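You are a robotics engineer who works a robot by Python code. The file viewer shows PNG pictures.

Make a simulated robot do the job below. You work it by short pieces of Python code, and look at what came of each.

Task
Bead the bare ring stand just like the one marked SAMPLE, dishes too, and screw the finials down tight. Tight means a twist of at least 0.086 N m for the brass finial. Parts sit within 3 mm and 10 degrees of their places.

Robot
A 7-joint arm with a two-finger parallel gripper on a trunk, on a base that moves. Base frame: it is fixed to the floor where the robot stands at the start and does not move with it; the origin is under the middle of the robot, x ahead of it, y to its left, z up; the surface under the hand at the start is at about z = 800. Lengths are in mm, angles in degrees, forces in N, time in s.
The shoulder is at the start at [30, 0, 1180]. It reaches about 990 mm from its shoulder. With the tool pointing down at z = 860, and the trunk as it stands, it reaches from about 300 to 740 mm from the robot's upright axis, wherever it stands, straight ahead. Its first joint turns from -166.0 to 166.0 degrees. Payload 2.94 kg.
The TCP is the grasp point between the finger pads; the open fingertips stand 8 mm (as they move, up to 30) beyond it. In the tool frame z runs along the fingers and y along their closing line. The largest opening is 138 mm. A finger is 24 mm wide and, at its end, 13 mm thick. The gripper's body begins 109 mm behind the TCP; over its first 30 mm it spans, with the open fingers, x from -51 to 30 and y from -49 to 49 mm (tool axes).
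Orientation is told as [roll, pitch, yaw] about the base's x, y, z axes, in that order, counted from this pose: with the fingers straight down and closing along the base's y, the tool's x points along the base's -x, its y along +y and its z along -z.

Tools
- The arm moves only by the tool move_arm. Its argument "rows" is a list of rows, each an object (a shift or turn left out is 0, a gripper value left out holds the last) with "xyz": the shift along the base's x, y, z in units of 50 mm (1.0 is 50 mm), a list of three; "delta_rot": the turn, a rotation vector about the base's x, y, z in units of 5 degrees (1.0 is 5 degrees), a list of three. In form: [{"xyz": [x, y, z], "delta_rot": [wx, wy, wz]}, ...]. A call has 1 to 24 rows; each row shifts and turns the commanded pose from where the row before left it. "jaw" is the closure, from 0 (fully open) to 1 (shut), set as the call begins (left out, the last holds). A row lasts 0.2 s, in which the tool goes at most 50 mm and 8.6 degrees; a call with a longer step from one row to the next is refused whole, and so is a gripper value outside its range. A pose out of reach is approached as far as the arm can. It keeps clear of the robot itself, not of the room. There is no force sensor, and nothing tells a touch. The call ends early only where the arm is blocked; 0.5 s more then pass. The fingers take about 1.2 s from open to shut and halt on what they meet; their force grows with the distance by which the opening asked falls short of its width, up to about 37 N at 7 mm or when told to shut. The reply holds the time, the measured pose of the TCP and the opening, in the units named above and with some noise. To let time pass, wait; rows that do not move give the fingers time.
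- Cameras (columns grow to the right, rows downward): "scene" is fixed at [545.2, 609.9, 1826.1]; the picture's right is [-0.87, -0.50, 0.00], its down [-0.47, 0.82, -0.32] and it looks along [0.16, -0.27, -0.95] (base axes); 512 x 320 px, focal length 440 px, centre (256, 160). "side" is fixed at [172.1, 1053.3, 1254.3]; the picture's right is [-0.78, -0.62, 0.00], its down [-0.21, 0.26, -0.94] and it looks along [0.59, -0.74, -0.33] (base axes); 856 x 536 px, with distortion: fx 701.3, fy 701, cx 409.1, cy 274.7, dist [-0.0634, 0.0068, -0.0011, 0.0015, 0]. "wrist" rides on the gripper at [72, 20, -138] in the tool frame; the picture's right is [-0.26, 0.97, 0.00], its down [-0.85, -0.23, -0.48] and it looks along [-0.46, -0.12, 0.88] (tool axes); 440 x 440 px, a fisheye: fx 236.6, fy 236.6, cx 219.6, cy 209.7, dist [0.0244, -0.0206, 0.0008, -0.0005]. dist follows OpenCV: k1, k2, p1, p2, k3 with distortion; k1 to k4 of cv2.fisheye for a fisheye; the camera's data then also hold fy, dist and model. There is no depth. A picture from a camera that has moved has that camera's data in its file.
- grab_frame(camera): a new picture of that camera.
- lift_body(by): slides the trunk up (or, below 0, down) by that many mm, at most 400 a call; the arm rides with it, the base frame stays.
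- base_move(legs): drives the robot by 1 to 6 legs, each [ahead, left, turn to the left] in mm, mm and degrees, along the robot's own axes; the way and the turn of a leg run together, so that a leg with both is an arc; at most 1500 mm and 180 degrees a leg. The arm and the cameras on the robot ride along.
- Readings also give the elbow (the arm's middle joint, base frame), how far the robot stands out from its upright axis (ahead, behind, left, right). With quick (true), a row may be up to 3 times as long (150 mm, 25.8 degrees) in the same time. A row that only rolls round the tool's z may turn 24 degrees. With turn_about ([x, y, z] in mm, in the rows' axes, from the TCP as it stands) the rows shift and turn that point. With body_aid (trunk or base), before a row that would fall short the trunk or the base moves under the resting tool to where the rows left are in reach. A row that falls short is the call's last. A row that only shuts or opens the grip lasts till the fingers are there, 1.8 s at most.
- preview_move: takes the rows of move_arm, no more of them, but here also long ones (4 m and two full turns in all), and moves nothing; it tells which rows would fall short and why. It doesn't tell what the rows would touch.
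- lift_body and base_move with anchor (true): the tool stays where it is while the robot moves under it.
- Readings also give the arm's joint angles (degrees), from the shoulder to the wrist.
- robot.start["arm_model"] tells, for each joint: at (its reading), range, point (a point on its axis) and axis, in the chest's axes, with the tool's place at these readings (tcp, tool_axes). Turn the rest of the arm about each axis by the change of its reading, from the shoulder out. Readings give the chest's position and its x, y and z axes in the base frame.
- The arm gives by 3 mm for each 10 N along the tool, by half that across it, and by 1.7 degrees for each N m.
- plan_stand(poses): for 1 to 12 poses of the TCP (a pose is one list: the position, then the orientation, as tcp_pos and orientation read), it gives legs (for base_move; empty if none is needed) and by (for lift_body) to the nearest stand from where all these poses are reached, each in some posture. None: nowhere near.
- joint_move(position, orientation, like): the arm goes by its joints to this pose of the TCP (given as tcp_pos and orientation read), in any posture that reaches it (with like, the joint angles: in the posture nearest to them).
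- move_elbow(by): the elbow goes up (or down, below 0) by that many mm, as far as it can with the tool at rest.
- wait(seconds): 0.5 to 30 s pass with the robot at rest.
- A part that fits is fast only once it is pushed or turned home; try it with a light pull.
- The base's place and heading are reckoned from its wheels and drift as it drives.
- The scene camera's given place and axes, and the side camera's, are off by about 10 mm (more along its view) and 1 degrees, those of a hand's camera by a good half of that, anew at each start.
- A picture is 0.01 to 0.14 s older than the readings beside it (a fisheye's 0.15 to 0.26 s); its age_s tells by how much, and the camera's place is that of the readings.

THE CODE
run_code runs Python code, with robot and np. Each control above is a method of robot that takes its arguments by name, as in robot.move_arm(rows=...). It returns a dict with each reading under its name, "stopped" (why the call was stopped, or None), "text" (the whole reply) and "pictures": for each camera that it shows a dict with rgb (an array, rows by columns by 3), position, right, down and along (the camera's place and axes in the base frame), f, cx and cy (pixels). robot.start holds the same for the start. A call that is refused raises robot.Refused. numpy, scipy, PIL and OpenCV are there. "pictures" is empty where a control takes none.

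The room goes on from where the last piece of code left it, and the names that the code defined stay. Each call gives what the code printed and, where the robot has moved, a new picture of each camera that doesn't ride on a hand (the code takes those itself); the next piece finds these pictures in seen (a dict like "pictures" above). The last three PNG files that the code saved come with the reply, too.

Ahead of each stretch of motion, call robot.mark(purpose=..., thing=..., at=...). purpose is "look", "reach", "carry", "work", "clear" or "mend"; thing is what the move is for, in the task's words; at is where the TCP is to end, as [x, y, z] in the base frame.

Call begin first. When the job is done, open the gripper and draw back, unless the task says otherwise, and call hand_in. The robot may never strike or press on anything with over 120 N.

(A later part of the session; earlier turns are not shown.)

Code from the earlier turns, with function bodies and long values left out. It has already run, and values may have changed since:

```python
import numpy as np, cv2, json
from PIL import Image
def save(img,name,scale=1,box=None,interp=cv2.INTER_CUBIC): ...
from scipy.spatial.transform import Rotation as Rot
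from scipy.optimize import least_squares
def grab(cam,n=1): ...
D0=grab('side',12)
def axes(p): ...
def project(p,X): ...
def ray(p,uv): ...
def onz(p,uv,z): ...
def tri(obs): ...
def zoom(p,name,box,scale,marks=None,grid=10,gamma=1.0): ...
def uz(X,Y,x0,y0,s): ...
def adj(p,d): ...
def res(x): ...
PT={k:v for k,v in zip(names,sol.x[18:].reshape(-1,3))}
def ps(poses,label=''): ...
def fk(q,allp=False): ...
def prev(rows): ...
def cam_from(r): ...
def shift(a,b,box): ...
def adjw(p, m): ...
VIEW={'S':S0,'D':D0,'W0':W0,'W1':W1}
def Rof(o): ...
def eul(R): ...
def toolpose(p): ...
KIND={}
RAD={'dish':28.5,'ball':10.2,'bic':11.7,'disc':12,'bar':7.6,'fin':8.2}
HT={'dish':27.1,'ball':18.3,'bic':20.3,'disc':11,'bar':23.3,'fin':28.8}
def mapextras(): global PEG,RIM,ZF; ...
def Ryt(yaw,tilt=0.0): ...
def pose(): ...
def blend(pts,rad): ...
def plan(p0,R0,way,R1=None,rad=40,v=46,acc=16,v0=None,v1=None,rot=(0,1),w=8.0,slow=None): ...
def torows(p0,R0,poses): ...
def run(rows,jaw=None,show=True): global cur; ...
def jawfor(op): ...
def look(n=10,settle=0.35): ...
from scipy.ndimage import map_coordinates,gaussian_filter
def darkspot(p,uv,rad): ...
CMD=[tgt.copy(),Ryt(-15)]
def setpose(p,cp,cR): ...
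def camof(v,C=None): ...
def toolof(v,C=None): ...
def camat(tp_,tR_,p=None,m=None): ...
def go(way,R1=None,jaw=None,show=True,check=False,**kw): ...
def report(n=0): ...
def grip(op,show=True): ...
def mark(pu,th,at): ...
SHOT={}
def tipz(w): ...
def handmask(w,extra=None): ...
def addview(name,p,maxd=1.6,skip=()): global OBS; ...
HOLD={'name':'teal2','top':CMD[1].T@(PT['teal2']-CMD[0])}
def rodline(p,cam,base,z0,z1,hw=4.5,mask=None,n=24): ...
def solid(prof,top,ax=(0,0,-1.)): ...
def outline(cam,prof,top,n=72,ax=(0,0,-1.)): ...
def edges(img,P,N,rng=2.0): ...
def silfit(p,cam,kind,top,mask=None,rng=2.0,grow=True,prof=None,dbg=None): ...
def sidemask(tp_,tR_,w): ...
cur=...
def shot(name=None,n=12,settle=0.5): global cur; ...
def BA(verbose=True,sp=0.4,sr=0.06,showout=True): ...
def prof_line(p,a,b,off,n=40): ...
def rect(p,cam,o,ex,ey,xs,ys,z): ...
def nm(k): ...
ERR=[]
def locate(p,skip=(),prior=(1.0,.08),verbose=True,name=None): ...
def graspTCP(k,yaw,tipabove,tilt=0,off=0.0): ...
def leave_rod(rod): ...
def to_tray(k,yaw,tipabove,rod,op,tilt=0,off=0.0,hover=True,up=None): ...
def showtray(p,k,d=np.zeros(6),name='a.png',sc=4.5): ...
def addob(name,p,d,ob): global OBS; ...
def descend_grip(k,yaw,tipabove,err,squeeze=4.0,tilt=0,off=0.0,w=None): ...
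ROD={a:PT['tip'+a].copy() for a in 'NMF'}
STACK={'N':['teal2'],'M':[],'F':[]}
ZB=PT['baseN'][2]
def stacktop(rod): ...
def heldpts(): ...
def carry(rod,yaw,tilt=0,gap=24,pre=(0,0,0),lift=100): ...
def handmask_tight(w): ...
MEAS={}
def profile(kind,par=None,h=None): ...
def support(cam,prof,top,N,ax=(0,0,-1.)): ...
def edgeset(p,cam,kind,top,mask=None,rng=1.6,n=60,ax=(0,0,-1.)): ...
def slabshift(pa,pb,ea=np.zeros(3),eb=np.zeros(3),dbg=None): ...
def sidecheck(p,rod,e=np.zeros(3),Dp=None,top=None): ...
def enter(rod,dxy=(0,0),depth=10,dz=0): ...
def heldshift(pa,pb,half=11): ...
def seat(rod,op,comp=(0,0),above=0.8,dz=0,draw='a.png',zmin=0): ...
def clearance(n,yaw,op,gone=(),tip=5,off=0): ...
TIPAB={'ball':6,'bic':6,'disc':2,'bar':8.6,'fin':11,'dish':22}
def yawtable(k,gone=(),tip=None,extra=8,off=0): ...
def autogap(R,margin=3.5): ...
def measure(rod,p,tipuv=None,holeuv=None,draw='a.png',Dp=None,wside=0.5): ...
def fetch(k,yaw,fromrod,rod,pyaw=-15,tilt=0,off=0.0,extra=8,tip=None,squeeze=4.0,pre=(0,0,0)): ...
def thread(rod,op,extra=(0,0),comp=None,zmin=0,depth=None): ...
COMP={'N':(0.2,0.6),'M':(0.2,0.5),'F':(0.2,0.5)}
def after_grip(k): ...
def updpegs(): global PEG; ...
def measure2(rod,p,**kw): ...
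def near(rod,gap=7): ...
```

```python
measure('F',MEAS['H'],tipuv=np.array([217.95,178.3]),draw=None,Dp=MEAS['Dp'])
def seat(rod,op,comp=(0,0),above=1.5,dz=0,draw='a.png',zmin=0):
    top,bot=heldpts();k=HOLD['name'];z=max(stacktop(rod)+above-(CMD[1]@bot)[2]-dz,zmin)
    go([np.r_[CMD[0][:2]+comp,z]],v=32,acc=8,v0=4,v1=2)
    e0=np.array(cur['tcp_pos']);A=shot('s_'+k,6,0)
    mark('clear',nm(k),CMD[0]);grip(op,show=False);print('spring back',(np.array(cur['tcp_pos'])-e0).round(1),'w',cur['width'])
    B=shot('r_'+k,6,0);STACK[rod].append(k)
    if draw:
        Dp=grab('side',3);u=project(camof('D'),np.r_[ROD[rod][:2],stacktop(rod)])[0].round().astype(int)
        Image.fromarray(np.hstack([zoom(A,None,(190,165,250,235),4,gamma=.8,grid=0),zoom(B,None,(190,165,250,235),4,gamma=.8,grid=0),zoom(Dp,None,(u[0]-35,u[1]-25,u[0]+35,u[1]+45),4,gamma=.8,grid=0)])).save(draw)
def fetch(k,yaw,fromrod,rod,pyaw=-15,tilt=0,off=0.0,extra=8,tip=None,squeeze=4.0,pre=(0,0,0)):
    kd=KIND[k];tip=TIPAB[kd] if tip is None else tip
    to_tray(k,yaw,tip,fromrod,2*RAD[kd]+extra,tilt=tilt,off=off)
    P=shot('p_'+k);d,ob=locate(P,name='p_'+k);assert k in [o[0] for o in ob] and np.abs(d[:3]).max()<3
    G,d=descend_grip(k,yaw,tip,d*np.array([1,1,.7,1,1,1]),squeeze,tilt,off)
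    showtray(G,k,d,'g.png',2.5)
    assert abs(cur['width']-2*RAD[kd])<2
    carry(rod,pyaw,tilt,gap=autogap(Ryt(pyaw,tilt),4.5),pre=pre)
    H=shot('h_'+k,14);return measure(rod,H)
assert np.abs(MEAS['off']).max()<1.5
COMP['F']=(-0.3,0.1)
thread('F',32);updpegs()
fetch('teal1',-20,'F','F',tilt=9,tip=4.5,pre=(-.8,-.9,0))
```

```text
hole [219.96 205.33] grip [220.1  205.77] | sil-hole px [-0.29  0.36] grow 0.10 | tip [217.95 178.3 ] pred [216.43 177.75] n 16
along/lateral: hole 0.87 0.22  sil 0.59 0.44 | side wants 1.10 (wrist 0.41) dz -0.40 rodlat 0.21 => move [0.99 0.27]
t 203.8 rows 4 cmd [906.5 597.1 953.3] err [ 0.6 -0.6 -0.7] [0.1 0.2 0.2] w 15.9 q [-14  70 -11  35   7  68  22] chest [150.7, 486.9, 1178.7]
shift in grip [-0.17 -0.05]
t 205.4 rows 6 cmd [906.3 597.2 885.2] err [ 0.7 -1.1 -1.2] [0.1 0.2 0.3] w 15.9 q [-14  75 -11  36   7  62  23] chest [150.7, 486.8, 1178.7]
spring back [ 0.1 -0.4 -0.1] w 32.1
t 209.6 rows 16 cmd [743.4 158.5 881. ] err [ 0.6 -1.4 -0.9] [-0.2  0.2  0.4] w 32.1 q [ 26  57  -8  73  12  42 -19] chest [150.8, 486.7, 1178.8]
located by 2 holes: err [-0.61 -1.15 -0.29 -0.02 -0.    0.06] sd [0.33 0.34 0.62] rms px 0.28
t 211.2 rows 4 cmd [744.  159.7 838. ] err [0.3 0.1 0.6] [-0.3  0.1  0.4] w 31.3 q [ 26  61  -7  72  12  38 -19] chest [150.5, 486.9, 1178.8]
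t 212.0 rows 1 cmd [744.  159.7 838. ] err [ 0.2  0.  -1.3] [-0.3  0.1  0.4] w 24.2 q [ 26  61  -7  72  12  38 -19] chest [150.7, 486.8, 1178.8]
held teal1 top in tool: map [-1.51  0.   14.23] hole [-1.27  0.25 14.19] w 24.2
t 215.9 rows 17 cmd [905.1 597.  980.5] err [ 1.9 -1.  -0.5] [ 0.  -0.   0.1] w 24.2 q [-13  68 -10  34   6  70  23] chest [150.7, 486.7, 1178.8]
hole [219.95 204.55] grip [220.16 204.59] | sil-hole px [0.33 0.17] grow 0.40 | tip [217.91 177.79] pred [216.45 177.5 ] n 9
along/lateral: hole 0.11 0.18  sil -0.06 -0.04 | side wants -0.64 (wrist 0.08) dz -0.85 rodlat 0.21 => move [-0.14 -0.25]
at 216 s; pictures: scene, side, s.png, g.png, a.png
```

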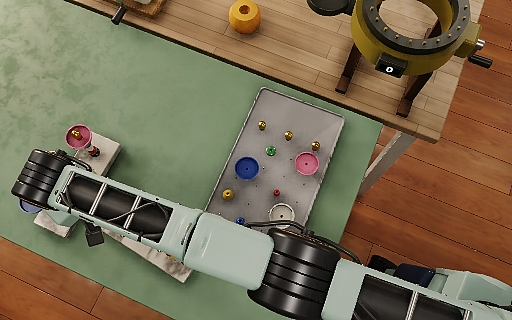

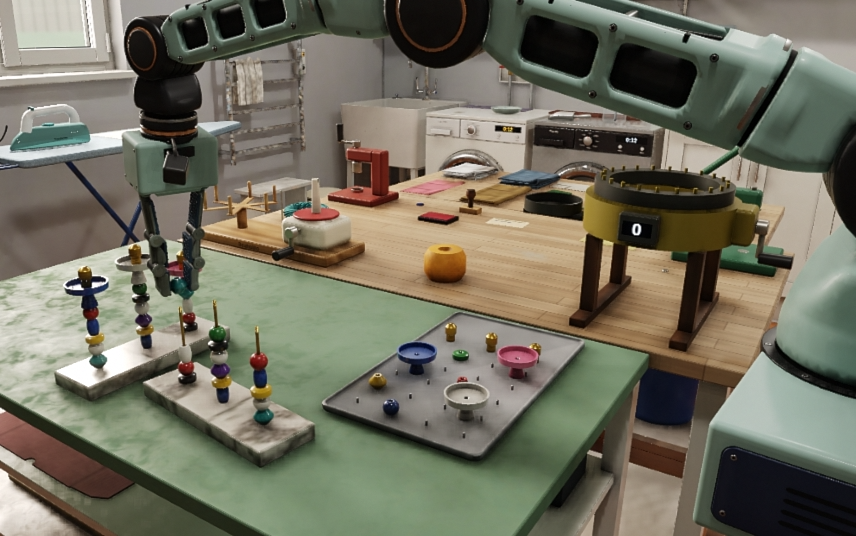

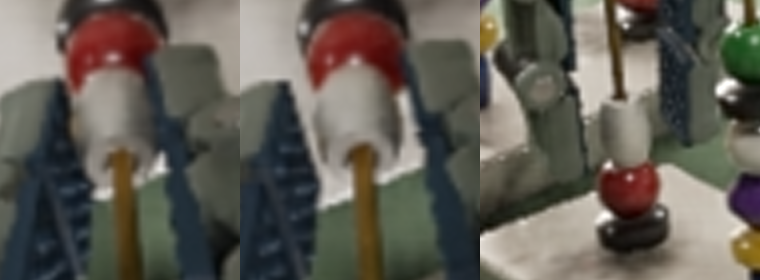

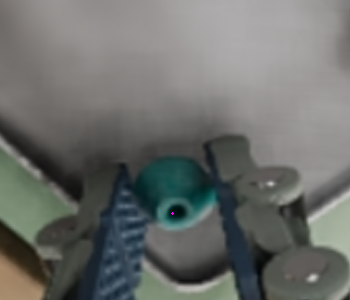

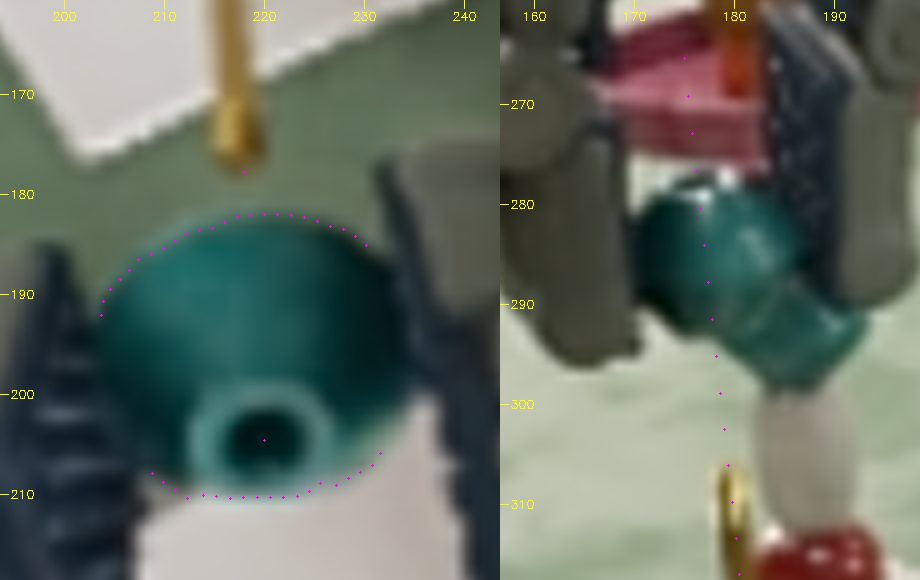

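```python
MEAS['off']=np.array([0.15,0.1]);MEAS['dz']=-0.6
thread('F',34);updpegs()
def dishprof(x): R,zt,zw,rf=x;return np.array([(R,0),(R,zt-zw)]),zt
data=[]
for v,k in (('W2','pinkD'),('W2','blueD'),('p_white1','pinkD'),('h_teal2','whiteD'),('h_teal2','blueD'),('W1','whiteD'),('W1','pinkD'),('D','pinkD'),('D','blueD'),('D','whiteD')):
    p=D0 if v=='D' else VIEW[v];cam=camof(v);m=None if v=='D' else handmask(p.get('w',138 if v=='W1' else 32))
    P,N=outline(cam,np.array([(28.8,0),(28.8,8)]),np.r_[PT[k][:2],ZF+33],90);e,g,ok=edges(p['rgb'],P,N,2.2);ok&=g>12
    if m is not None: ok&=m[np.clip(P[:,1].round().astype(int),0,439),np.clip(P[:,0].round().astype(int),0,439)]==0
    if v=='D': ok&=~((N[:,1]>.96))
    data.append((k,cam,(P+N*e[:,None])[ok],N[ok]))
ks=['pinkD','blueD','whiteD']
def f(x):
    return np.concatenate([(E*N).sum(1)-support(cam,np.array([(x[0],0),(x[0],x[2])]),np.r_[PT[k][:2]+x[3+2*ks.index(k):5+2*ks.index(k)],ZF+x[1]],N) for k,cam,E,N in data])
s=least_squares(f,np.r_[28.8,33,8,np.zeros(6)],loss='cauchy',f_scale=.3);print(s.x.round(2),np.median(np.abs(s.fun)).round(2),[(PT[k][2]-ZF).round(1) for k in ks])
Dn=grab('side',6);zoom(Dn,'a.png',(60,235,300,440),4.6,gamma=.85,grid=0)
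for a in 'NMF':
    L2,nr=rodline(Dn,camof('D'),ROD[a],stacktop(a)+4,ROD[a][2]-9,n=20);print(a,stacktop(a).round(1),len(L2),np.median(L2[:,1]).round(2) if len(L2) else None)
print('slab',shift(D0['rgb'],Dn['rgb'],(138,372,172,410)),shift(D0['rgb'],Dn['rgb'],(240,440,320,472)))
```

```text
t 217.7 rows 5 cmd [905.3 597.1 952.1] err [ 0.4 -0.2  0. ] [0.  0.1 0.1] w 24.2 q [-14  69 -10  36   6  67  23] chest [150.8, 486.8, 1178.8]
shift in grip [ 0.13 -0.9 ]
t 219.2 rows 5 cmd [905.1 597.1 908. ] err [-0.4 -0.3 -0.6] [0.  0.1 0.1] w 24.2 q [-14  72 -10  38   6  63  23] chest [150.8, 486.8, 1178.8]
spring back [0.  0.1 0.1] w 34.4
[28.57 33.41  4.62 -0.33  0.1  -1.67  1.05  0.27 -1.17] 0.38 [np.float64(27.2), np.float64(27.2), np.float64(27.1)]
N 910.3 20 -0.15
M 920.3 11 -0.12
F 892.0 5 -0.25
slab [0.13 0.16] [0.6 0. ]
at 220 s; pictures: scene, side, s.png, a.png
```

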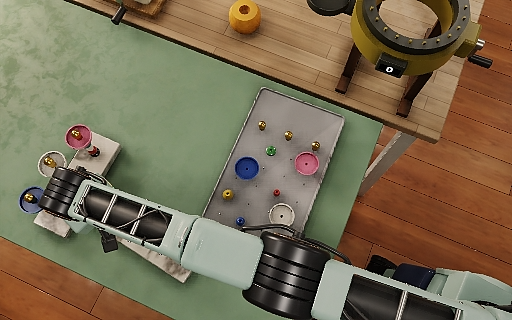

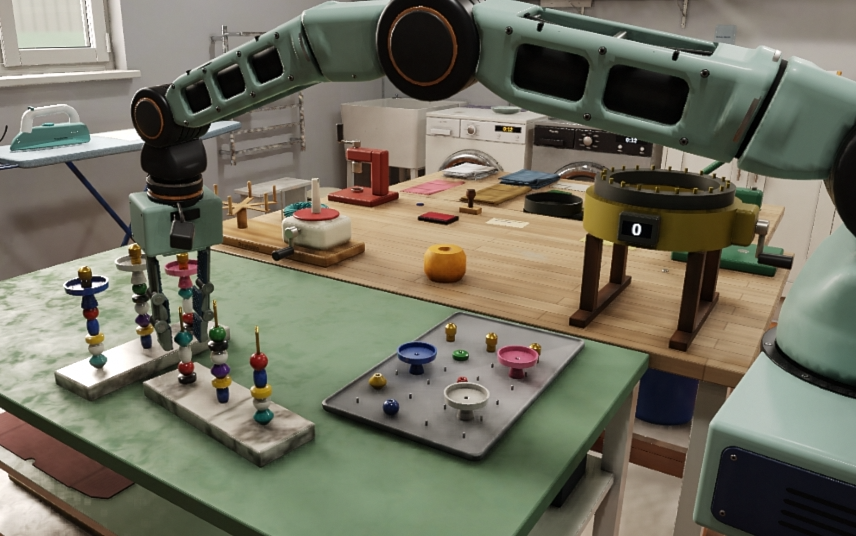

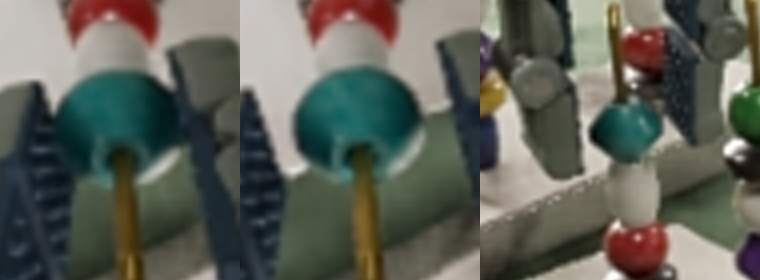

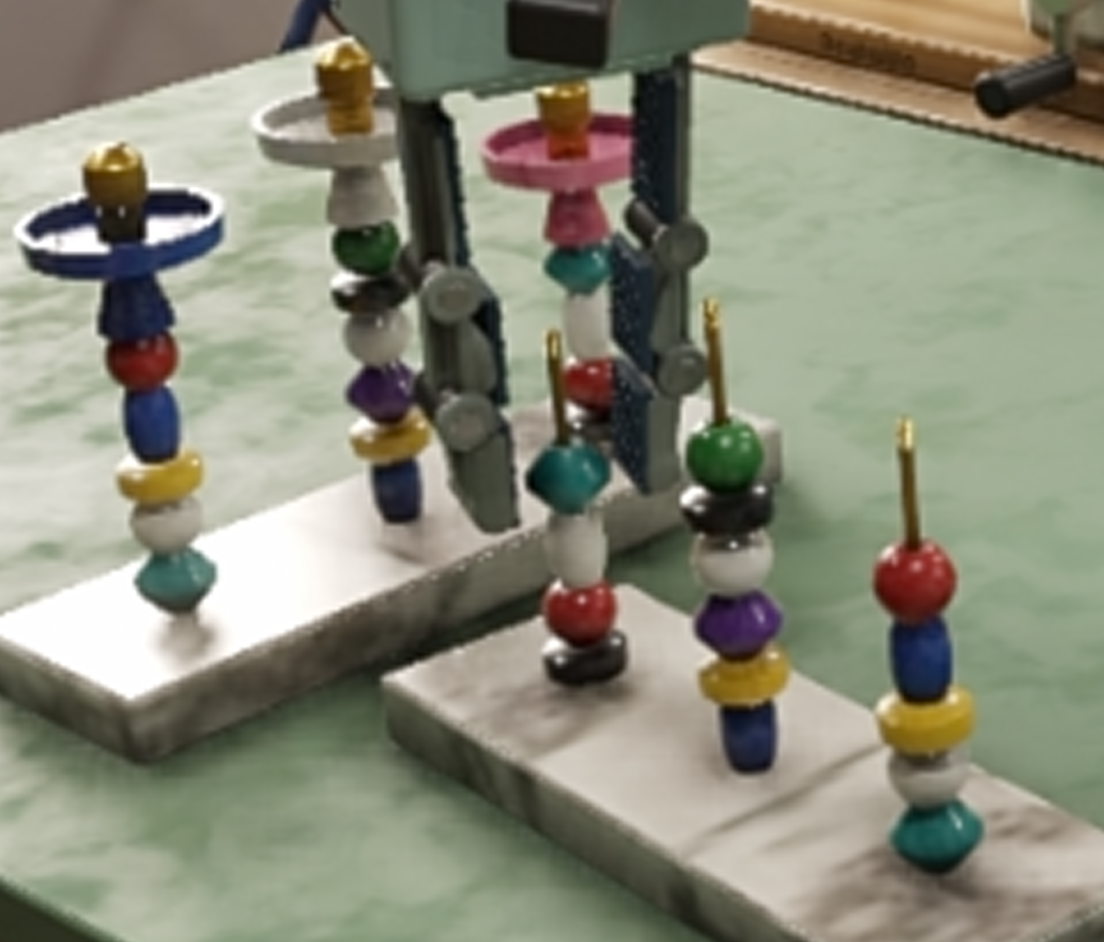

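```python
RAD['dish']=28.6
def bandpass(p):
    if 'bp' not in p:
        g=np.log(p['rgb'].sum(2)-p['rgb'][:,:,1]*.5+40);p['bp']=(gaussian_filter(g,1.0)-gaussian_filter(g,3.5))
    return p['bp']
def occl(p,cam,dish):
    m=handmask(p['w']).copy();a,R=p['cmd']
    pts=[a+R@np.array([(32 if dish else 14)*np.cos(t),(32 if dish else 14)*np.sin(t),z]) for t in np.arange(0,6.3,.3) for z in((12,34) if dish else (8,40))]
    cv2.fillConvexPoly(m,cv2.convexHull(project(camat(a,R),np.array(pts)).round().astype(np.int32)),1)
    for r_ in 'NMF':
        z1=ZB+sum(HT[KIND[k]] for k in STACK[r_] if KIND[k] not in('dish','fin'))
        sol_=[(13,z1+1,ZB),(3.5,ROD[r_][2],ZB)]+([(30,z1+35,z1+22),(10,z1+57,z1)] if any(KIND[k]=='dish' for k in STACK[r_]) else [])
        for rr,za,zb in sol_:
            q=solid(np.array([(rr,0),(rr,za-zb)]),np.r_[ROD[r_][:2],za]);cv2.fillConvexPoly(m,cv2.convexHull(project(cam,q).round().astype(np.int32)),1)
    yy,xx=np.mgrid[:440,:440];m[(np.hypot(xx-220,yy-212)>238)|(xx<4)|(xx>435)|(yy<4)]=1
    return cv2.dilate(m,np.ones((7,7),np.uint8))
SLAB=np.array([PT[k][:2] for k in('c3','c4','c2','c1')])
def register(ref,rod,tipuv,dzref,new,dznew=0,dish=True,sz=0.6):
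    a,R=ref['cmd'];a=a+[0,0,dzref];tw=onz(camat(a,R),tipuv,ROD[rod][2])[0];a=a-(tw-ROD[rod]);cr=camat(a,R)
    mr=occl(ref,cr,False);mn=occl(new,camat(*new['cmd']),dish)
    V,U=np.nonzero(mr==0);uv=np.c_[U,V].astype(float);dn=ray(cr,uv)[:,2]<-.3;uv=uv[dn]
    Xs=onz(cr,uv,ZB);Xf=onz(cr,uv,0);Xt=onz(cr,uv,800)
    poly=SLAB.astype(np.float32).reshape(-1,1,2)
    near_=(Xs[:,0]>690)&(Xs[:,0]<970)&(Xs[:,1]>540)&(Xs[:,1]<660);ins=np.zeros(len(uv),bool)
    ins[near_]=[cv2.pointPolygonTest(poly,(float(x),float(y)),True)>-3 for x,y in Xs[near_,:2]]
    fl=(Xt[:,1]>690+0.1*(Xt[:,0]-420)+25)&(Xf[:,1]<1500)&(Xf[:,0]<1350)&(Xf[:,0]>100)
    X=np.vstack([Xs[ins],Xf[fl]]);u0=np.vstack([uv[ins],uv[fl]]);grp=np.r_[np.zeros(ins.sum()),np.ones(fl.sum())]
    un=project(camat(*new['cmd']),X);ok=(un.min(1)>3)&(un.max(1)<436);ok[ok]=mn[un[ok,1].round().astype(int),un[ok,0].round().astype(int)]==0
    X,u0,grp=X[ok],u0[ok],grp[ok];I0=bandpass(ref)[u0[:,1].astype(int),u0[:,0].astype(int)];B=bandpass(new)
    cp,cR=new['cmd']
    def f(d):
        u=project(camat(cp+d[:3],Rot.from_rotvec(np.radians(d[3:])).as_matrix()@cR),X)
        return np.r_[(map_coordinates(B,[u[:,1],u[:,0]],order=1,mode='nearest')-I0)/.03,d[:2]/5*3,(d[2]-dznew)/sz*3,d[3:]/.4*3]
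    s=least_squares(f,np.r_[0,0,dznew,0,0,0.],loss='soft_l1',diff_step=None,x_scale=[1,1,1,.2,.2,.2],jac=lambda d:np.stack([(f(d+e)-f(d-e))/(2*e.sum()) for e in np.diag([.1,.1,.2,.03,.03,.03])],1))
    d=s.x;Rn=Rot.from_rotvec(np.radians(d[3:])).as_matrix()@cR
    cc=[np.corrcoef(s.fun[:len(I0)][grp==g_]*.03+I0[grp==g_],I0[grp==g_])[0,1].round(2) for g_ in(0,1)]
    return d,camat(cp+d[:3],Rn),(int((grp==0).sum()),int(grp.sum()),cc)
REF={'F':[('h_teal1',(217.91,177.79),-.6),('h_wbar',(217.95,178.3),-.4),('h_red1',(218.39,178.39),-.7),('h_black2',(217.59,171.58),-.3)],
     'M':[('h_green',(218.81,176.38),-.1),('h_black1',(219.51,176.32),-.5),('h_white2',(220.98,179.47),-1.0),('h_purple',(220.26,176.94),-.1)],
     'N':[('h_red2',(220.61,179.91),-.7),('h_bbar1',(220.29,180.63),-.4),('h_ydisc2',(218.37,176.24),.1)]}
for rod in 'FMN':
    n0,t0,z0=REF[rod][0]
    for n1,t1,z1 in REF[rod][1:]:
        d,cam,info=register(SHOT[n1],rod,np.array(t1),z1,SHOT[n0],z0,dish=True)
        print(rod,n1,'->',n0,d.round(2),'tip px err',(project(cam,ROD[rod])[0]-t0).round(2),info)
```

```text
F h_wbar -> h_teal1 [-0.62 -0.47 -0.14 -0.18 -0.08 -0.19] tip px err [-0.49 -0.47] (8687, 5962, [np.float64(0.99), np.float64(0.97)])
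F h_red1 -> h_teal1 [ 0.01 -0.66 -0.67 -0.19  0.27 -0.12] tip px err [-0.45 -0.52] (8800, 5899, [np.float64(0.99), np.float64(0.98)])
F h_black2 -> h_teal1 [-0.38 -0.64 -0.95 -0.17  0.18 -0.12] tip px err [-0.29 -0.07] (8266, 6032, [np.float64(0.99), np.float64(0.98)])
M h_black1 -> h_green [ 0.39 -0.5  -0.69  0.21 -0.01  0.17] tip px err [ 0.13 -0.09] (4639, 11312, [np.float64(0.99), np.float64(0.98)])
M h_white2 -> h_green [ 0.72 -1.1  -1.55  0.41 -0.14  0.2 ] tip px err [ 0.25 -0.39] (4885, 11186, [np.float64(0.99), np.float64(0.97)])
M h_purple -> h_green [ 0.74 -0.74 -0.85  0.42  0.12  0.26] tip px err [ 0.03 -0.22] (4813, 11169, [np.float64(0.99), np.float64(0.97)])
N h_bbar1 -> h_red2 [-0.77 -0.84 -1.3  -0.01 -0.27  0.36] tip px err [-0.14 -0.34] (2358, 12963, [np.float64(0.99), np.float64(0.98)])
N h_ydisc2 -> h_red2 [-0.96 -0.48 -0.16  0.02  0.09  0.28] tip px err [-0.22 -0.07] (2221, 13228, [np.float64(0.99), np.float64(0.97)])
at 220 s; pictures: none, as the robot has not moved
```

```python
def fetch_dish(k,yaw,fromrod,rod,tilt=0,pre=(0,0,0),pyaw=-15):
    tip=22-12*np.sin(np.radians(tilt))
    to_tray(k,yaw,tip,fromrod,67,tilt=tilt)
    P=shot('p_'+k);d,ob=locate(P,name='p_'+k);assert k in [o[0] for o in ob] and np.abs(d[:3]).max()<3
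    G,d=descend_grip(k,yaw,tip,d*np.array([1,1,.7,1,1,1]),4.0,tilt,0)
    showtray(G,k,d,'g.png',3)
    assert abs(cur['width']-57)<2.5
    carry(rod,pyaw,tilt,gap=9,pre=pre)
    H=shot('h_'+k,14);return measure_dish(rod,H)
FOOT=np.array([(7,0),(9.8,14),(9.8,17)])
def measure_dish(rod,p,draw='a.png'):
    k=HOLD['name'];cp,cR=p['cmd'];top,bot=heldpts();Dp=grab('side',5);cd=camof('D')
    ds=[register(SHOT[n],rod,np.array(t),z,p,0,True,sz=1.0) for n,t,z in REF[rod]];d=np.mean([x[0] for x in ds],0)
    print('reg',d.round(2),'spread',np.std([x[0] for x in ds],0)[:3].round(2),ds[0][2])
    a=cp+d[:3];R=Rot.from_rotvec(np.radians(d[3:])).as_matrix()@cR;cam=camat(a,R);t0=a+R@top
    uv,dia=darkspot(p,HOLD['uv'],5);holew=onz(cam,uv,t0[2])[0];dbg=[]
    s=silfit(p,cam,'dish',holew+[0,0,6.3],handmask_tight(p['w']),prof=np.array([(28.6,0),(28.6,7)]),dbg=dbg)
    silw=onz(cam,uv+s[0],t0[2])[0];ax=R@HOLD['ax'];foot=holew+ax*27.1
    v=(ROD[rod]-cam['position'])[:2];v/=np.linalg.norm(v);rt=np.array([-v[1],v[0]]);oh=(ROD[rod]-foot)[:2];os_=oh-(silw-holew)[:2]
    print('hole',uv.round(2),'grip',HOLD['uv'].round(2),'dia %.1f'%dia,'shift since grip',shift(HOLD['G']['rgb'],p['rgb'],(200,170,240,215)),'sil',s[0].round(2),'%.2f'%s[1])
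    print('along/lateral: hole %.2f %.2f sil %.2f %.2f'%(oh@v,oh@rt,os_@v,os_@rt),'move',oh.round(2),'axis',ax.round(3),'gap %.1f'%(foot[2]-ROD[rod][2]))
    im=zoom(p,None,(170,145,270,245),5.5,gamma=.8,marks=np.array([uv]+list(dbg[0])),grid=0)
    u=project(cd,ROD[rod])[0].round().astype(int)
    ring=lambda c,r:c+r*np.c_[np.cos(np.arange(0,6.28,.26)),np.sin(np.arange(0,6.28,.26)),np.zeros(25)]
    mk=project(cd,np.vstack([[np.r_[ROD[rod][:2],z] for z in np.arange(ROD[rod][2]-20,ROD[rod][2]+50,5)],ring(foot,9.8),ring(holew+[0,0,6.3],28.6)]))
    im2=zoom(Dp,None,(u[0]-30,u[1]-45,u[0]+30,u[1]+10),10,gamma=.8,marks=mk)
    Image.fromarray(np.hstack([im,im2])).save(draw)
    MEAS.update(off=oh,dz=d[2],cam=cam,H=p,v=v,rt=rt,Dp=Dp)
    return oh
print(clearance('pinkD',45,67,tip=20))
fetch_dish('pinkD',45,'F','F',tilt=9,pre=(-.8,-.9,0))
```

```text
(np.float64(17.9693364355459), 'fin3')
t 223.2 rows 15 cmd [591.1 271.7 885.8] err [ 0.5 -0.5  1. ] [ 0.  -0.3 -0. ] w 67.0 q [ 43  39  13 112   2  27 -81] chest [150.3, 485.7, 1178.6]
located by 1 holes: err [-0.11 -0.99 -0.28 -0.    0.   -0.  ] sd [0.5  0.43 0.95] rms px 0.06
t 224.7 rows 4 cmd [591.2 272.7 854. ] err [ 1.5 -1.2 -0.8] [ 0.  -0.3 -0. ] w 67.0 q [ 42  43  12 112   2  24 -81] chest [150.4, 485.7, 1178.6]
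t 225.3 rows 1 cmd [591.2 272.7 854. ] err [ 1.3 -1.  -0.8] [ 0.  -0.3 -0. ] w 55.8 q [ 42  43  12 112   2  24 -81] chest [150.3, 485.8, 1178.6]
held pinkD top in tool: map [ 0.96  0.   23.12] hole [ 0.16 -0.04 23.25] w 55.8
t 229.3 rows 17 cmd [905.7 596.8 986.4] err [ 0.  -0.8 -1.4] [0.  0.1 0.3] w 55.8 q [-13  67  -8  35   4  70  23] chest [150.3, 485.8, 1178.6]
reg [-2.39 -0.58 -0.49 -0.01  0.04  0.08] spread [0.32 0.15 0.33] (8736, 6006, [np.float64(0.99), np.float64(0.98)])
hole [219.48 197.14] grip [219.35 196.73] dia 6.0 shift since grip [ 0.06 -0.13] sil [0.32 1.17] -0.31
along/lateral: hole 1.24 0.33 sil 0.18 0.18 move [ 1.26 -0.23] axis [-0.001 -0.    -1.   ] gap 8.5
at 230 s; pictures: scene, side, g.png, a.png
```

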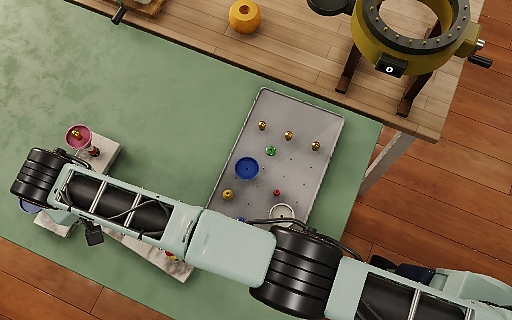

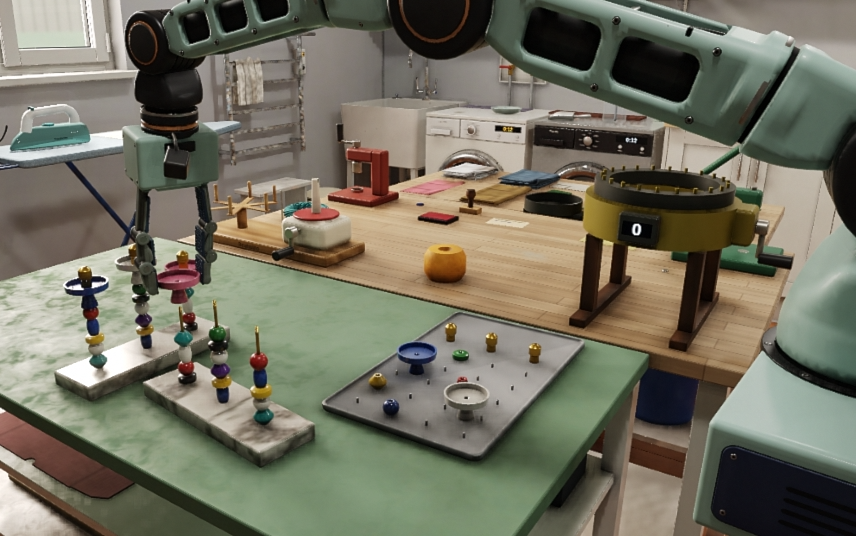

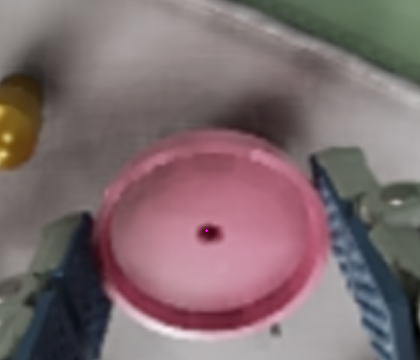

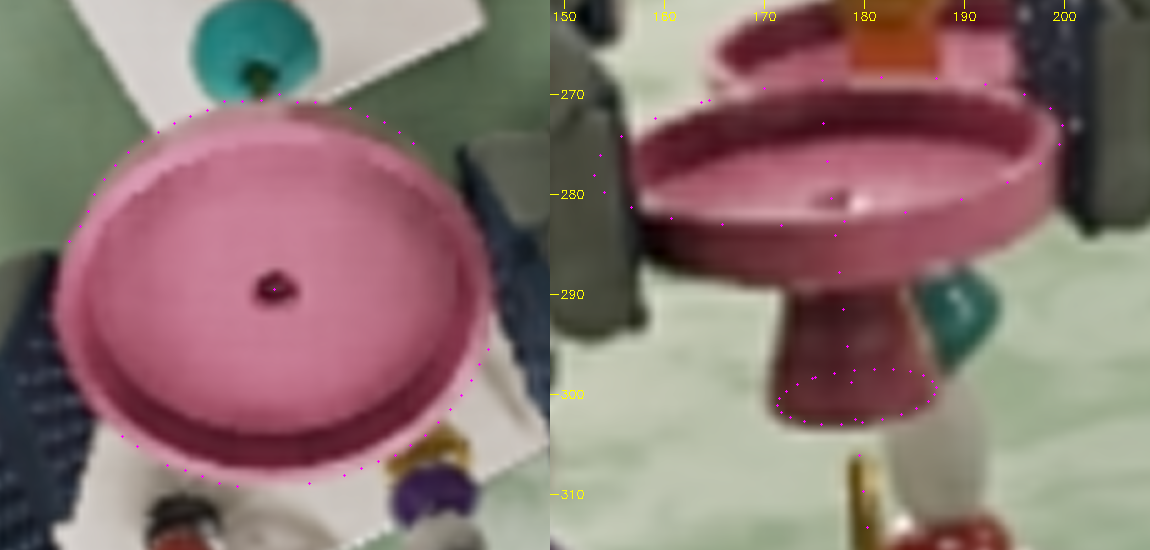

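```python
pr=np.array([(28.6,0),(28.6,7)])
for n in('p_pinkD','g_pinkD','h_pinkD'):
    p=SHOT[n];cam=camat(*p['cmd']);z=ZF+27.3 if n!='h_pinkD' else (p['cmd'][0]+p['cmd'][1]@HOLD['top'])[2]
    u0=project(cam,np.r_[PT['pinkD'][:2],z])[0] if n=='p_pinkD' else HOLD['uv']
    uv,dia=darkspot(p,u0,5);hw=onz(cam,uv,z)[0];s=silfit(p,cam,'dish',hw+[0,0,6.3],handmask_tight(p['w']),prof=pr);print(n,uv.round(2),s[0].round(2),round(s[1],2))
ims=[]
for n in('g_pinkD','h_pinkD'): ims.append(zoom(SHOT[n],None,(209,188,230,206),22,marks=darkspot(SHOT[n],HOLD['uv'],5)[0],grid=2))
Image.fromarray(np.hstack(ims)).save('a.png')
```

```text
p_pinkD [218.62 176.62] [-0.45 -0.46] -1.22
g_pinkD [219.37 197.2 ] [ 0.13 -0.37] -1.58
h_pinkD [219.48 197.14] [0.29 1.19] -0.3
at 230 s; pictures: a.png
```

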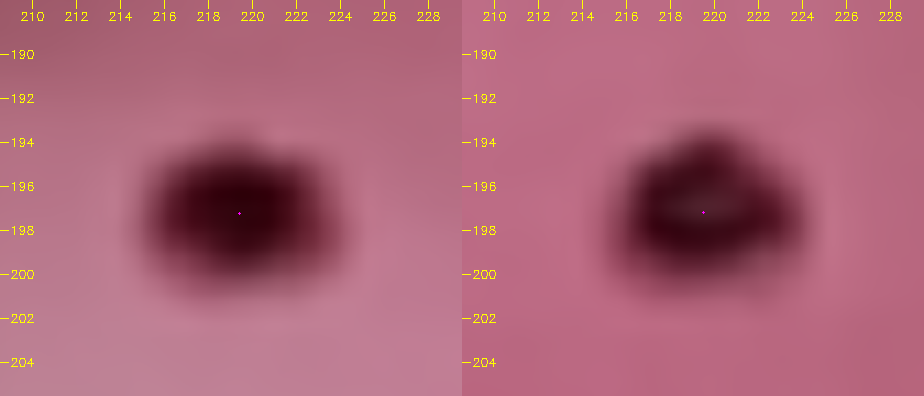

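```python
MEAS['off']=np.array([1.0,0.0]);MEAS['dz']=-0.9
thread('F',68,comp=(0,0));updpegs()
fetch_dish('blueD',-12,'F','N',pre=(-.8,-.9,0))
```

```text
t 231.0 rows 4 cmd [906.7 596.8 968.3] err [ 0.6 -1.4  0.1] [0.  0.1 0.3] w 55.8 q [-13  68  -8  35   4  69  23] chest [150.4, 485.8, 1178.6]
shift in grip [-0.14 -0.42]
t 232.2 rows 3 cmd [906.7 596.8 944.5] err [-0.4 -0.5  0.5] [ 0.1 -0.   0.4] w 55.6 q [-13  69  -8  37   4  66  23] chest [149.9, 485.9, 1178.6]
spring back [ 0.5 -1.4 -1.7] w 68.0
t 235.8 rows 12 cmd [710.6 352.4 886.1] err [-0.2 -0.8 -1.2] [-0.  -0.1 -0. ] w 66.8 q [ 9 48 -6 91  7 41 -7] chest [150.4, 485.8, 1178.6]
located by 6 holes: err [-1.07 -1.32 -0.13  0.01  0.01 -0.02] sd [0.2  0.19 0.43] rms px 0.24
t 237.5 rows 4 cmd [711.7 353.7 854.2] err [ 0.3 -0.9  0.4] [-0.  -0.1 -0. ] w 66.8 q [10 51 -6 90  7 39 -7] chest [150.4, 485.7, 1178.6]
t 238.1 rows 1 cmd [711.7 353.7 854.2] err [ 0.3 -0.8  0.5] [-0.  -0.1 -0. ] w 55.9 q [10 51 -6 90  7 39 -7] chest [150.3, 485.8, 1178.6]
located by 4 holes: err [-0.48 -1.63  0.48  0.    0.01 -0.02] sd [0.18 0.18 0.36] rms px 0.16
held blueD top in tool: map [ 0.64  0.   23.72] hole [ 1.14  0.06 23.72] w 55.9
t 241.0 rows 12 cmd [ 749.9  602.  1005.7] err [ 0.5 -1.6 -0.9] [-0.3  0.1  0.2] w 55.9 q [-16  41  -7  80   5  59  23] chest [150.3, 485.7, 1178.6]
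reg [-0.9  -1.44 -0.68 -0.27  0.11 -0.14] spread [0.15 0.15 0.58] (2298, 12888, [np.float64(0.99), np.float64(0.96)])
hole [218.88 195.73] grip [219.23 196.03] dia 6.6 shift since grip [-0.56  0.37] sil [0.09 0.94] -0.48
along/lateral: hole 0.03 1.03 sil -0.72 0.98 move [0.53 0.88] axis [-0.002 -0.005 -1.   ] gap 8.3
at 241 s; pictures: scene, side, s.png, g.png, a.png
```

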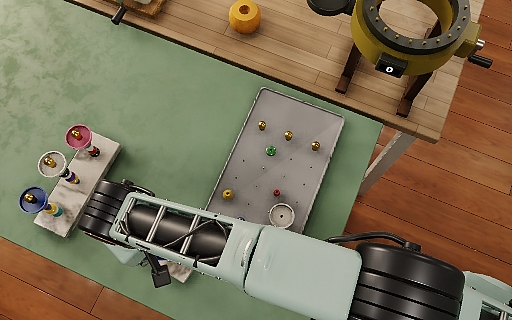

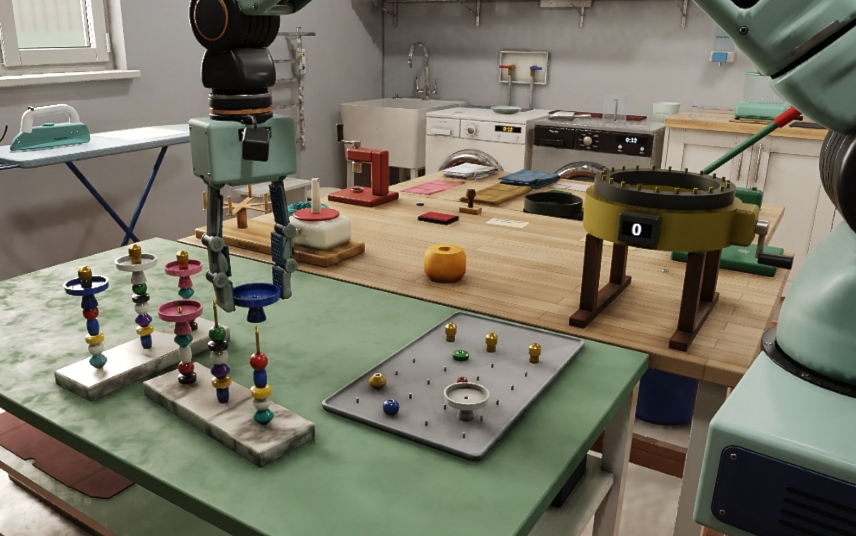

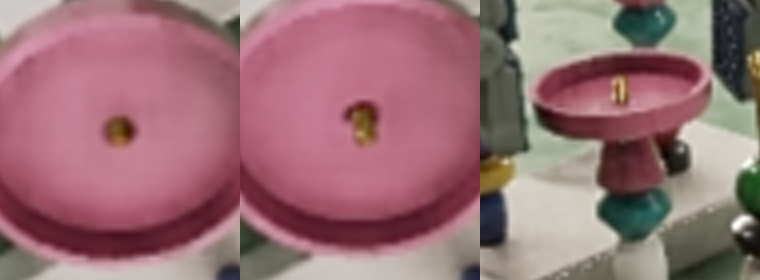

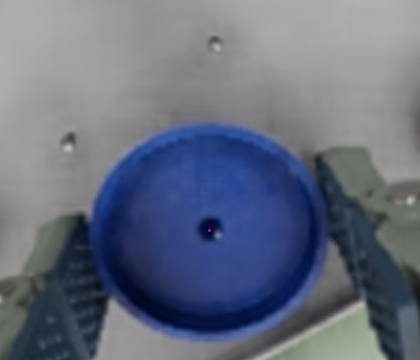

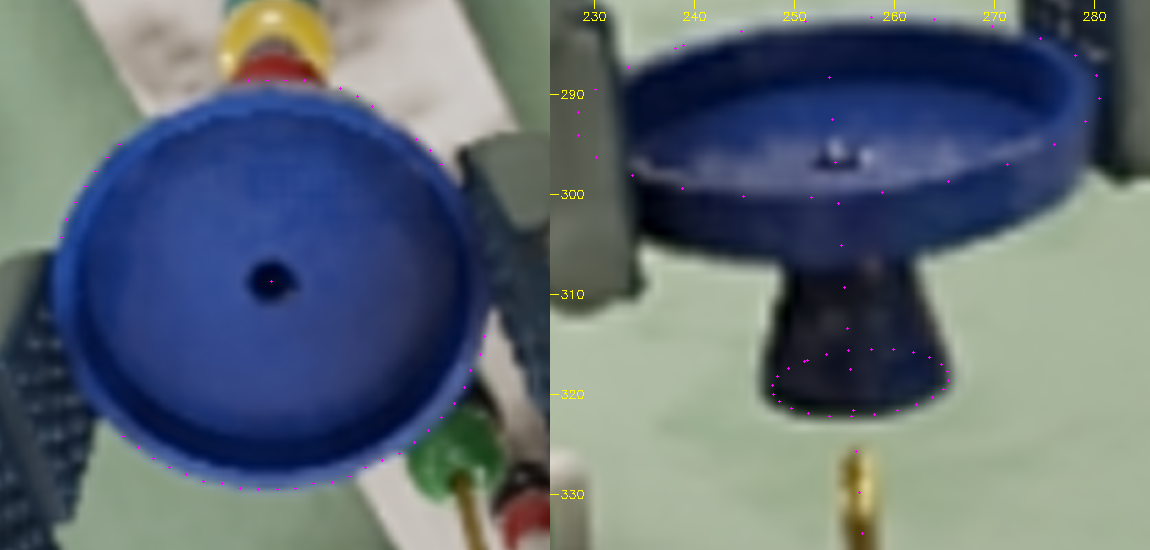

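```python
MEAS['off']=np.array([0.45,0.78]);MEAS['dz']=-0.7
thread('N',67,comp=(0,0));updpegs()
print(clearance('whiteD',-15,67,tip=22))
fetch_dish('whiteD',-15,'N','M',pre=(-1.0,-1.3,0))
```

```text
t 242.7 rows 4 cmd [750.3 602.7 987.4] err [ 0.6 -0.9 -1.1] [-0.2  0.1  0.2] w 55.9 q [-16  43  -6  80   5  57  23] chest [150.3, 485.8, 1178.6]
shift in grip [-0.27 -0.  ]
t 243.6 rows 3 cmd [750.3 602.7 963.4] err [ 0.2 -0.1 -0.2] [-0.2  0.1  0.2] w 55.9 q [-16  45  -6  81   5  55  23] chest [150.3, 485.8, 1178.6]
spring back [ 0.  -0.1 -0.1] w 67.0
(20, '')
t 246.6 rows 10 cmd [586.3 412.3 886.1] err [-0.  -0.5 -1.1] [-0.2  0.1  0.2] w 67.0 q [  5  34  -6 120   7  26  -1] chest [150.3, 485.7, 1178.6]
located by 2 holes: err [-0.51 -1.5  -0.59  0.    0.01  0.  ] sd [0.49 0.39 1.04] rms px 0.21
t 248.1 rows 4 cmd [586.8 413.8 854.5] err [ 1.1 -0.6  0.2] [-0.3  0.2  0.2] w 67.0 q [  6  39  -5 120   8  22  -2] chest [150.4, 485.7, 1178.6]
t 249.2 rows 1 cmd [586.8 413.8 854.5] err [ 1.5 -0.5  0.7] [-0.2  0.1  0.2] w 56.5 q [  6  39  -5 120   8  22  -2] chest [150.3, 485.8, 1178.6]
located by 1 holes: err [-0.33 -1.23  0.2  -0.    0.   -0.  ] sd [0.6  0.55 0.88] rms px 0.07
held whiteD top in tool: map [ 0.11  0.   23.76] hole [ 0.58  0.03 23.76] w 56.5
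t 252.4 rows 14 cmd [ 829.4  599.5 1017.2] err [-0.2 -0.6 -1.2] [0.  0.  0.2] w 56.5 q [-13  55  -6  52   5  73  23] chest [150.4, 485.8, 1178.6]
reg [-0.63 -0.87 -0.89  0.03 -0.01 -0.06] spread [0.17 0.38 0.56] (2548, 11242, [np.float64(0.99), np.float64(0.97)])
hole [219.08 196.08] grip [219.42 196.66] dia 5.8 shift since grip [-0.47 -0.45] sil [0.23 1.25] -0.42
along/lateral: hole 0.36 -0.33 sil -0.65 -0.48 move [ 0.16 -0.46] axis [ 0.  0. -1.] gap 8.1
at 253 s; pictures: scene, side, s.png, g.png, a.png
```

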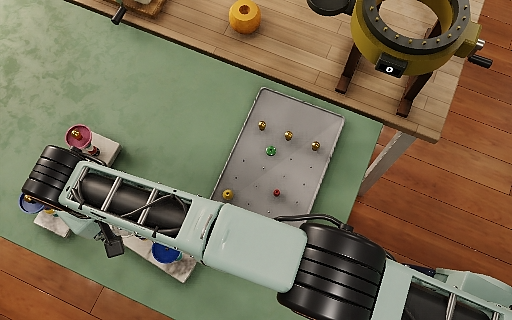

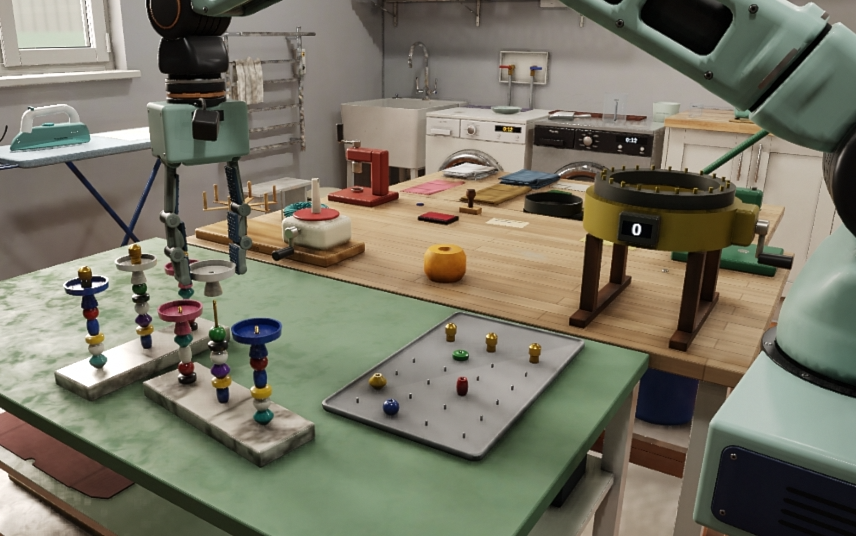

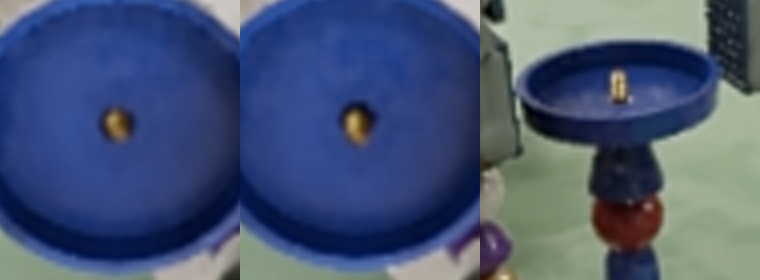

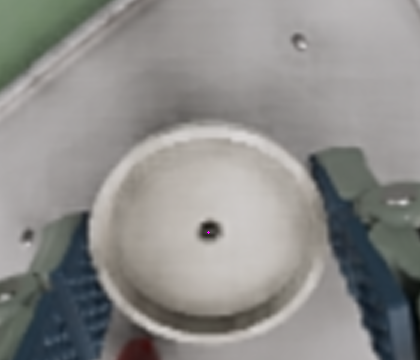

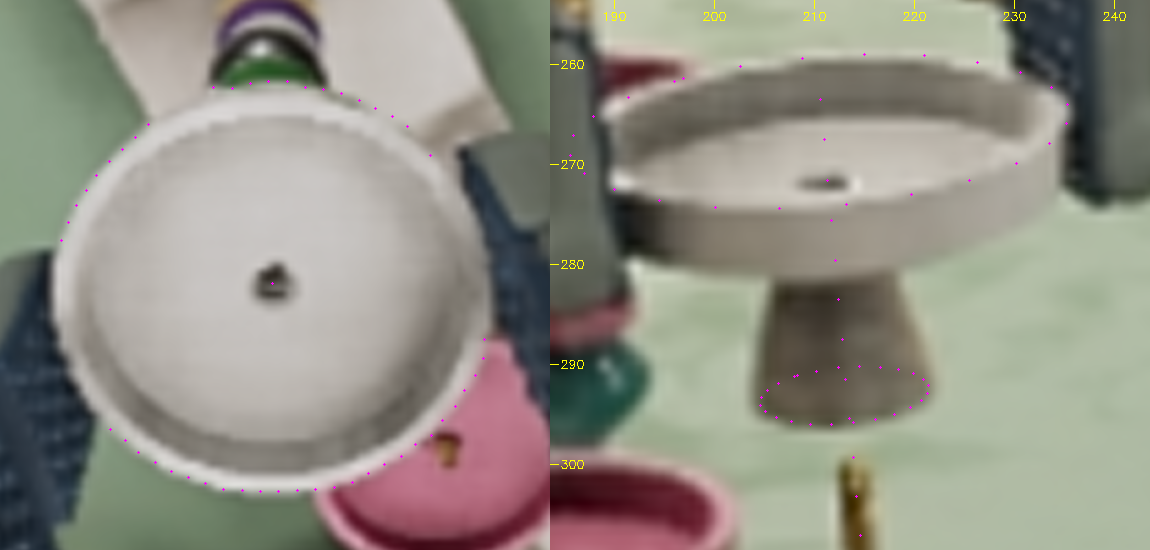

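```python
MEAS['off']=np.array([0.0,-0.4]);MEAS['dz']=-1.0
thread('M',67,comp=(0,0));updpegs()
Dn=grab('side',8)
FIN=[6.3,8.1,11,21,28.8,2.5]
def finprof(x=None):
    rn,rk,z1,z2,h,rt=FIN if x is None else x
    return np.array([(rt,0),(rk,h-z2),(rk,h-z1),(rn,h)])
_profile=profile
def profile(kind,par=None,h=None): return finprof() if kind=='fin' else _profile(kind,par,h)
E_={e[0]:e[3] for e in ERR if e[0]}
views=[(camof('W2'),VIEW['W2'],handmask(32.4)),(camof('g_teal2'),VIEW['g_teal2'],handmask(24)),(camof('p_white1'),VIEW['p_white1'],handmask(30)),(camof('D'),Dn,None)]
for n in('p_ydisc2','g_ydisc2','p_ydisc1','g_ydisc1','p_black1','p_blueD','p_purple'):
    p=SHOT[n];d=E_[n];views.append((camat(p['cmd'][0]+d[:3],Rot.from_rotvec(np.radians(d[3:])).as_matrix()@p['cmd'][1]),p,handmask(p['w'])))
ks=['fin1','fin2','fin3'];FP={k:PT[k][:2].copy() for k in ks}
for rep in range(3):
    data=[]
    for cam,p,m in views:
        for k in ks:
            top=np.r_[FP[k],ZF+FIN[4]];uv=project(cam,top)[0]
            if m is not None and not(25<uv[0]<415 and 25<uv[1]<315): continue
            E,N=edgeset(p,cam,'fin',top,m,rng=2.5 if rep==0 else 1.5)
            if len(E)>22: data.append((k,cam,E,N))
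    def f(x): return np.concatenate([(x[:6]-FIN)*.4]+[(E*N).sum(1)-support(cam,finprof(x[:6]),np.r_[x[6+2*ks.index(k):8+2*ks.index(k)],ZF+x[4]],N) for k,cam,E,N in data])
    s=least_squares(f,np.r_[FIN,np.concatenate([FP[k] for k in ks])],loss='cauchy',f_scale=.3,max_nfev=15)
    FIN=list(s.x[:6]);FP={k:s.x[6+2*i:8+2*i] for i,k in enumerate(ks)}
print(np.round(FIN,2),len(data),np.median(np.abs(s.fun)).round(2),{k:(FP[k]-PT[k][:2]).round(2) for k in ks})
i1=zoom(Dn,None,(520,335,550,368),14,gamma=.8,marks=outline(camof('D'),finprof(),np.r_[FP['fin3'],ZF+FIN[4]],40)[0],grid=0)
i2=zoom(D0,None,(70,262,103,295),14,gamma=.7,grid=0);i3=zoom(SHOT['g_ydisc1'],None,(195,135,228,168),14,gamma=.8,grid=0)
Image.fromarray(np.hstack([i1,i2,i3])).save('a.png')
zoom(Dn,'b.png',(150,270,295,360),7,gamma=.8)
```

```text
t 254.2 rows 4 cmd [829.4 599.1 999.2] err [-0.4 -0.5 -0.6] [ 0.1 -0.   0.2] w 56.5 q [-12  56  -5  54   5  70  22] chest [150.3, 485.9, 1178.6]
shift in grip [ 0.16 -0.16]
t 255.1 rows 3 cmd [829.4 599.1 973.7] err [-0.1 -0.8  0.2] [-0.  -0.1  0.2] w 56.5 q [-13  57  -5  55   5  68  23] chest [150.1, 485.8, 1178.6]
spring back [-0.3  0.5 -1.4] w 67.2
[ 6.74  8.61 18.04 24.3  28.82  2.88] 27 0.21 {'fin1': array([-0.58,  0.8 ]), 'fin2': array([-1.36,  0.87]), 'fin3': array([-0.84,  0.87])}
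at 256 s; pictures: scene, side, s.png, a.png, b.png
```

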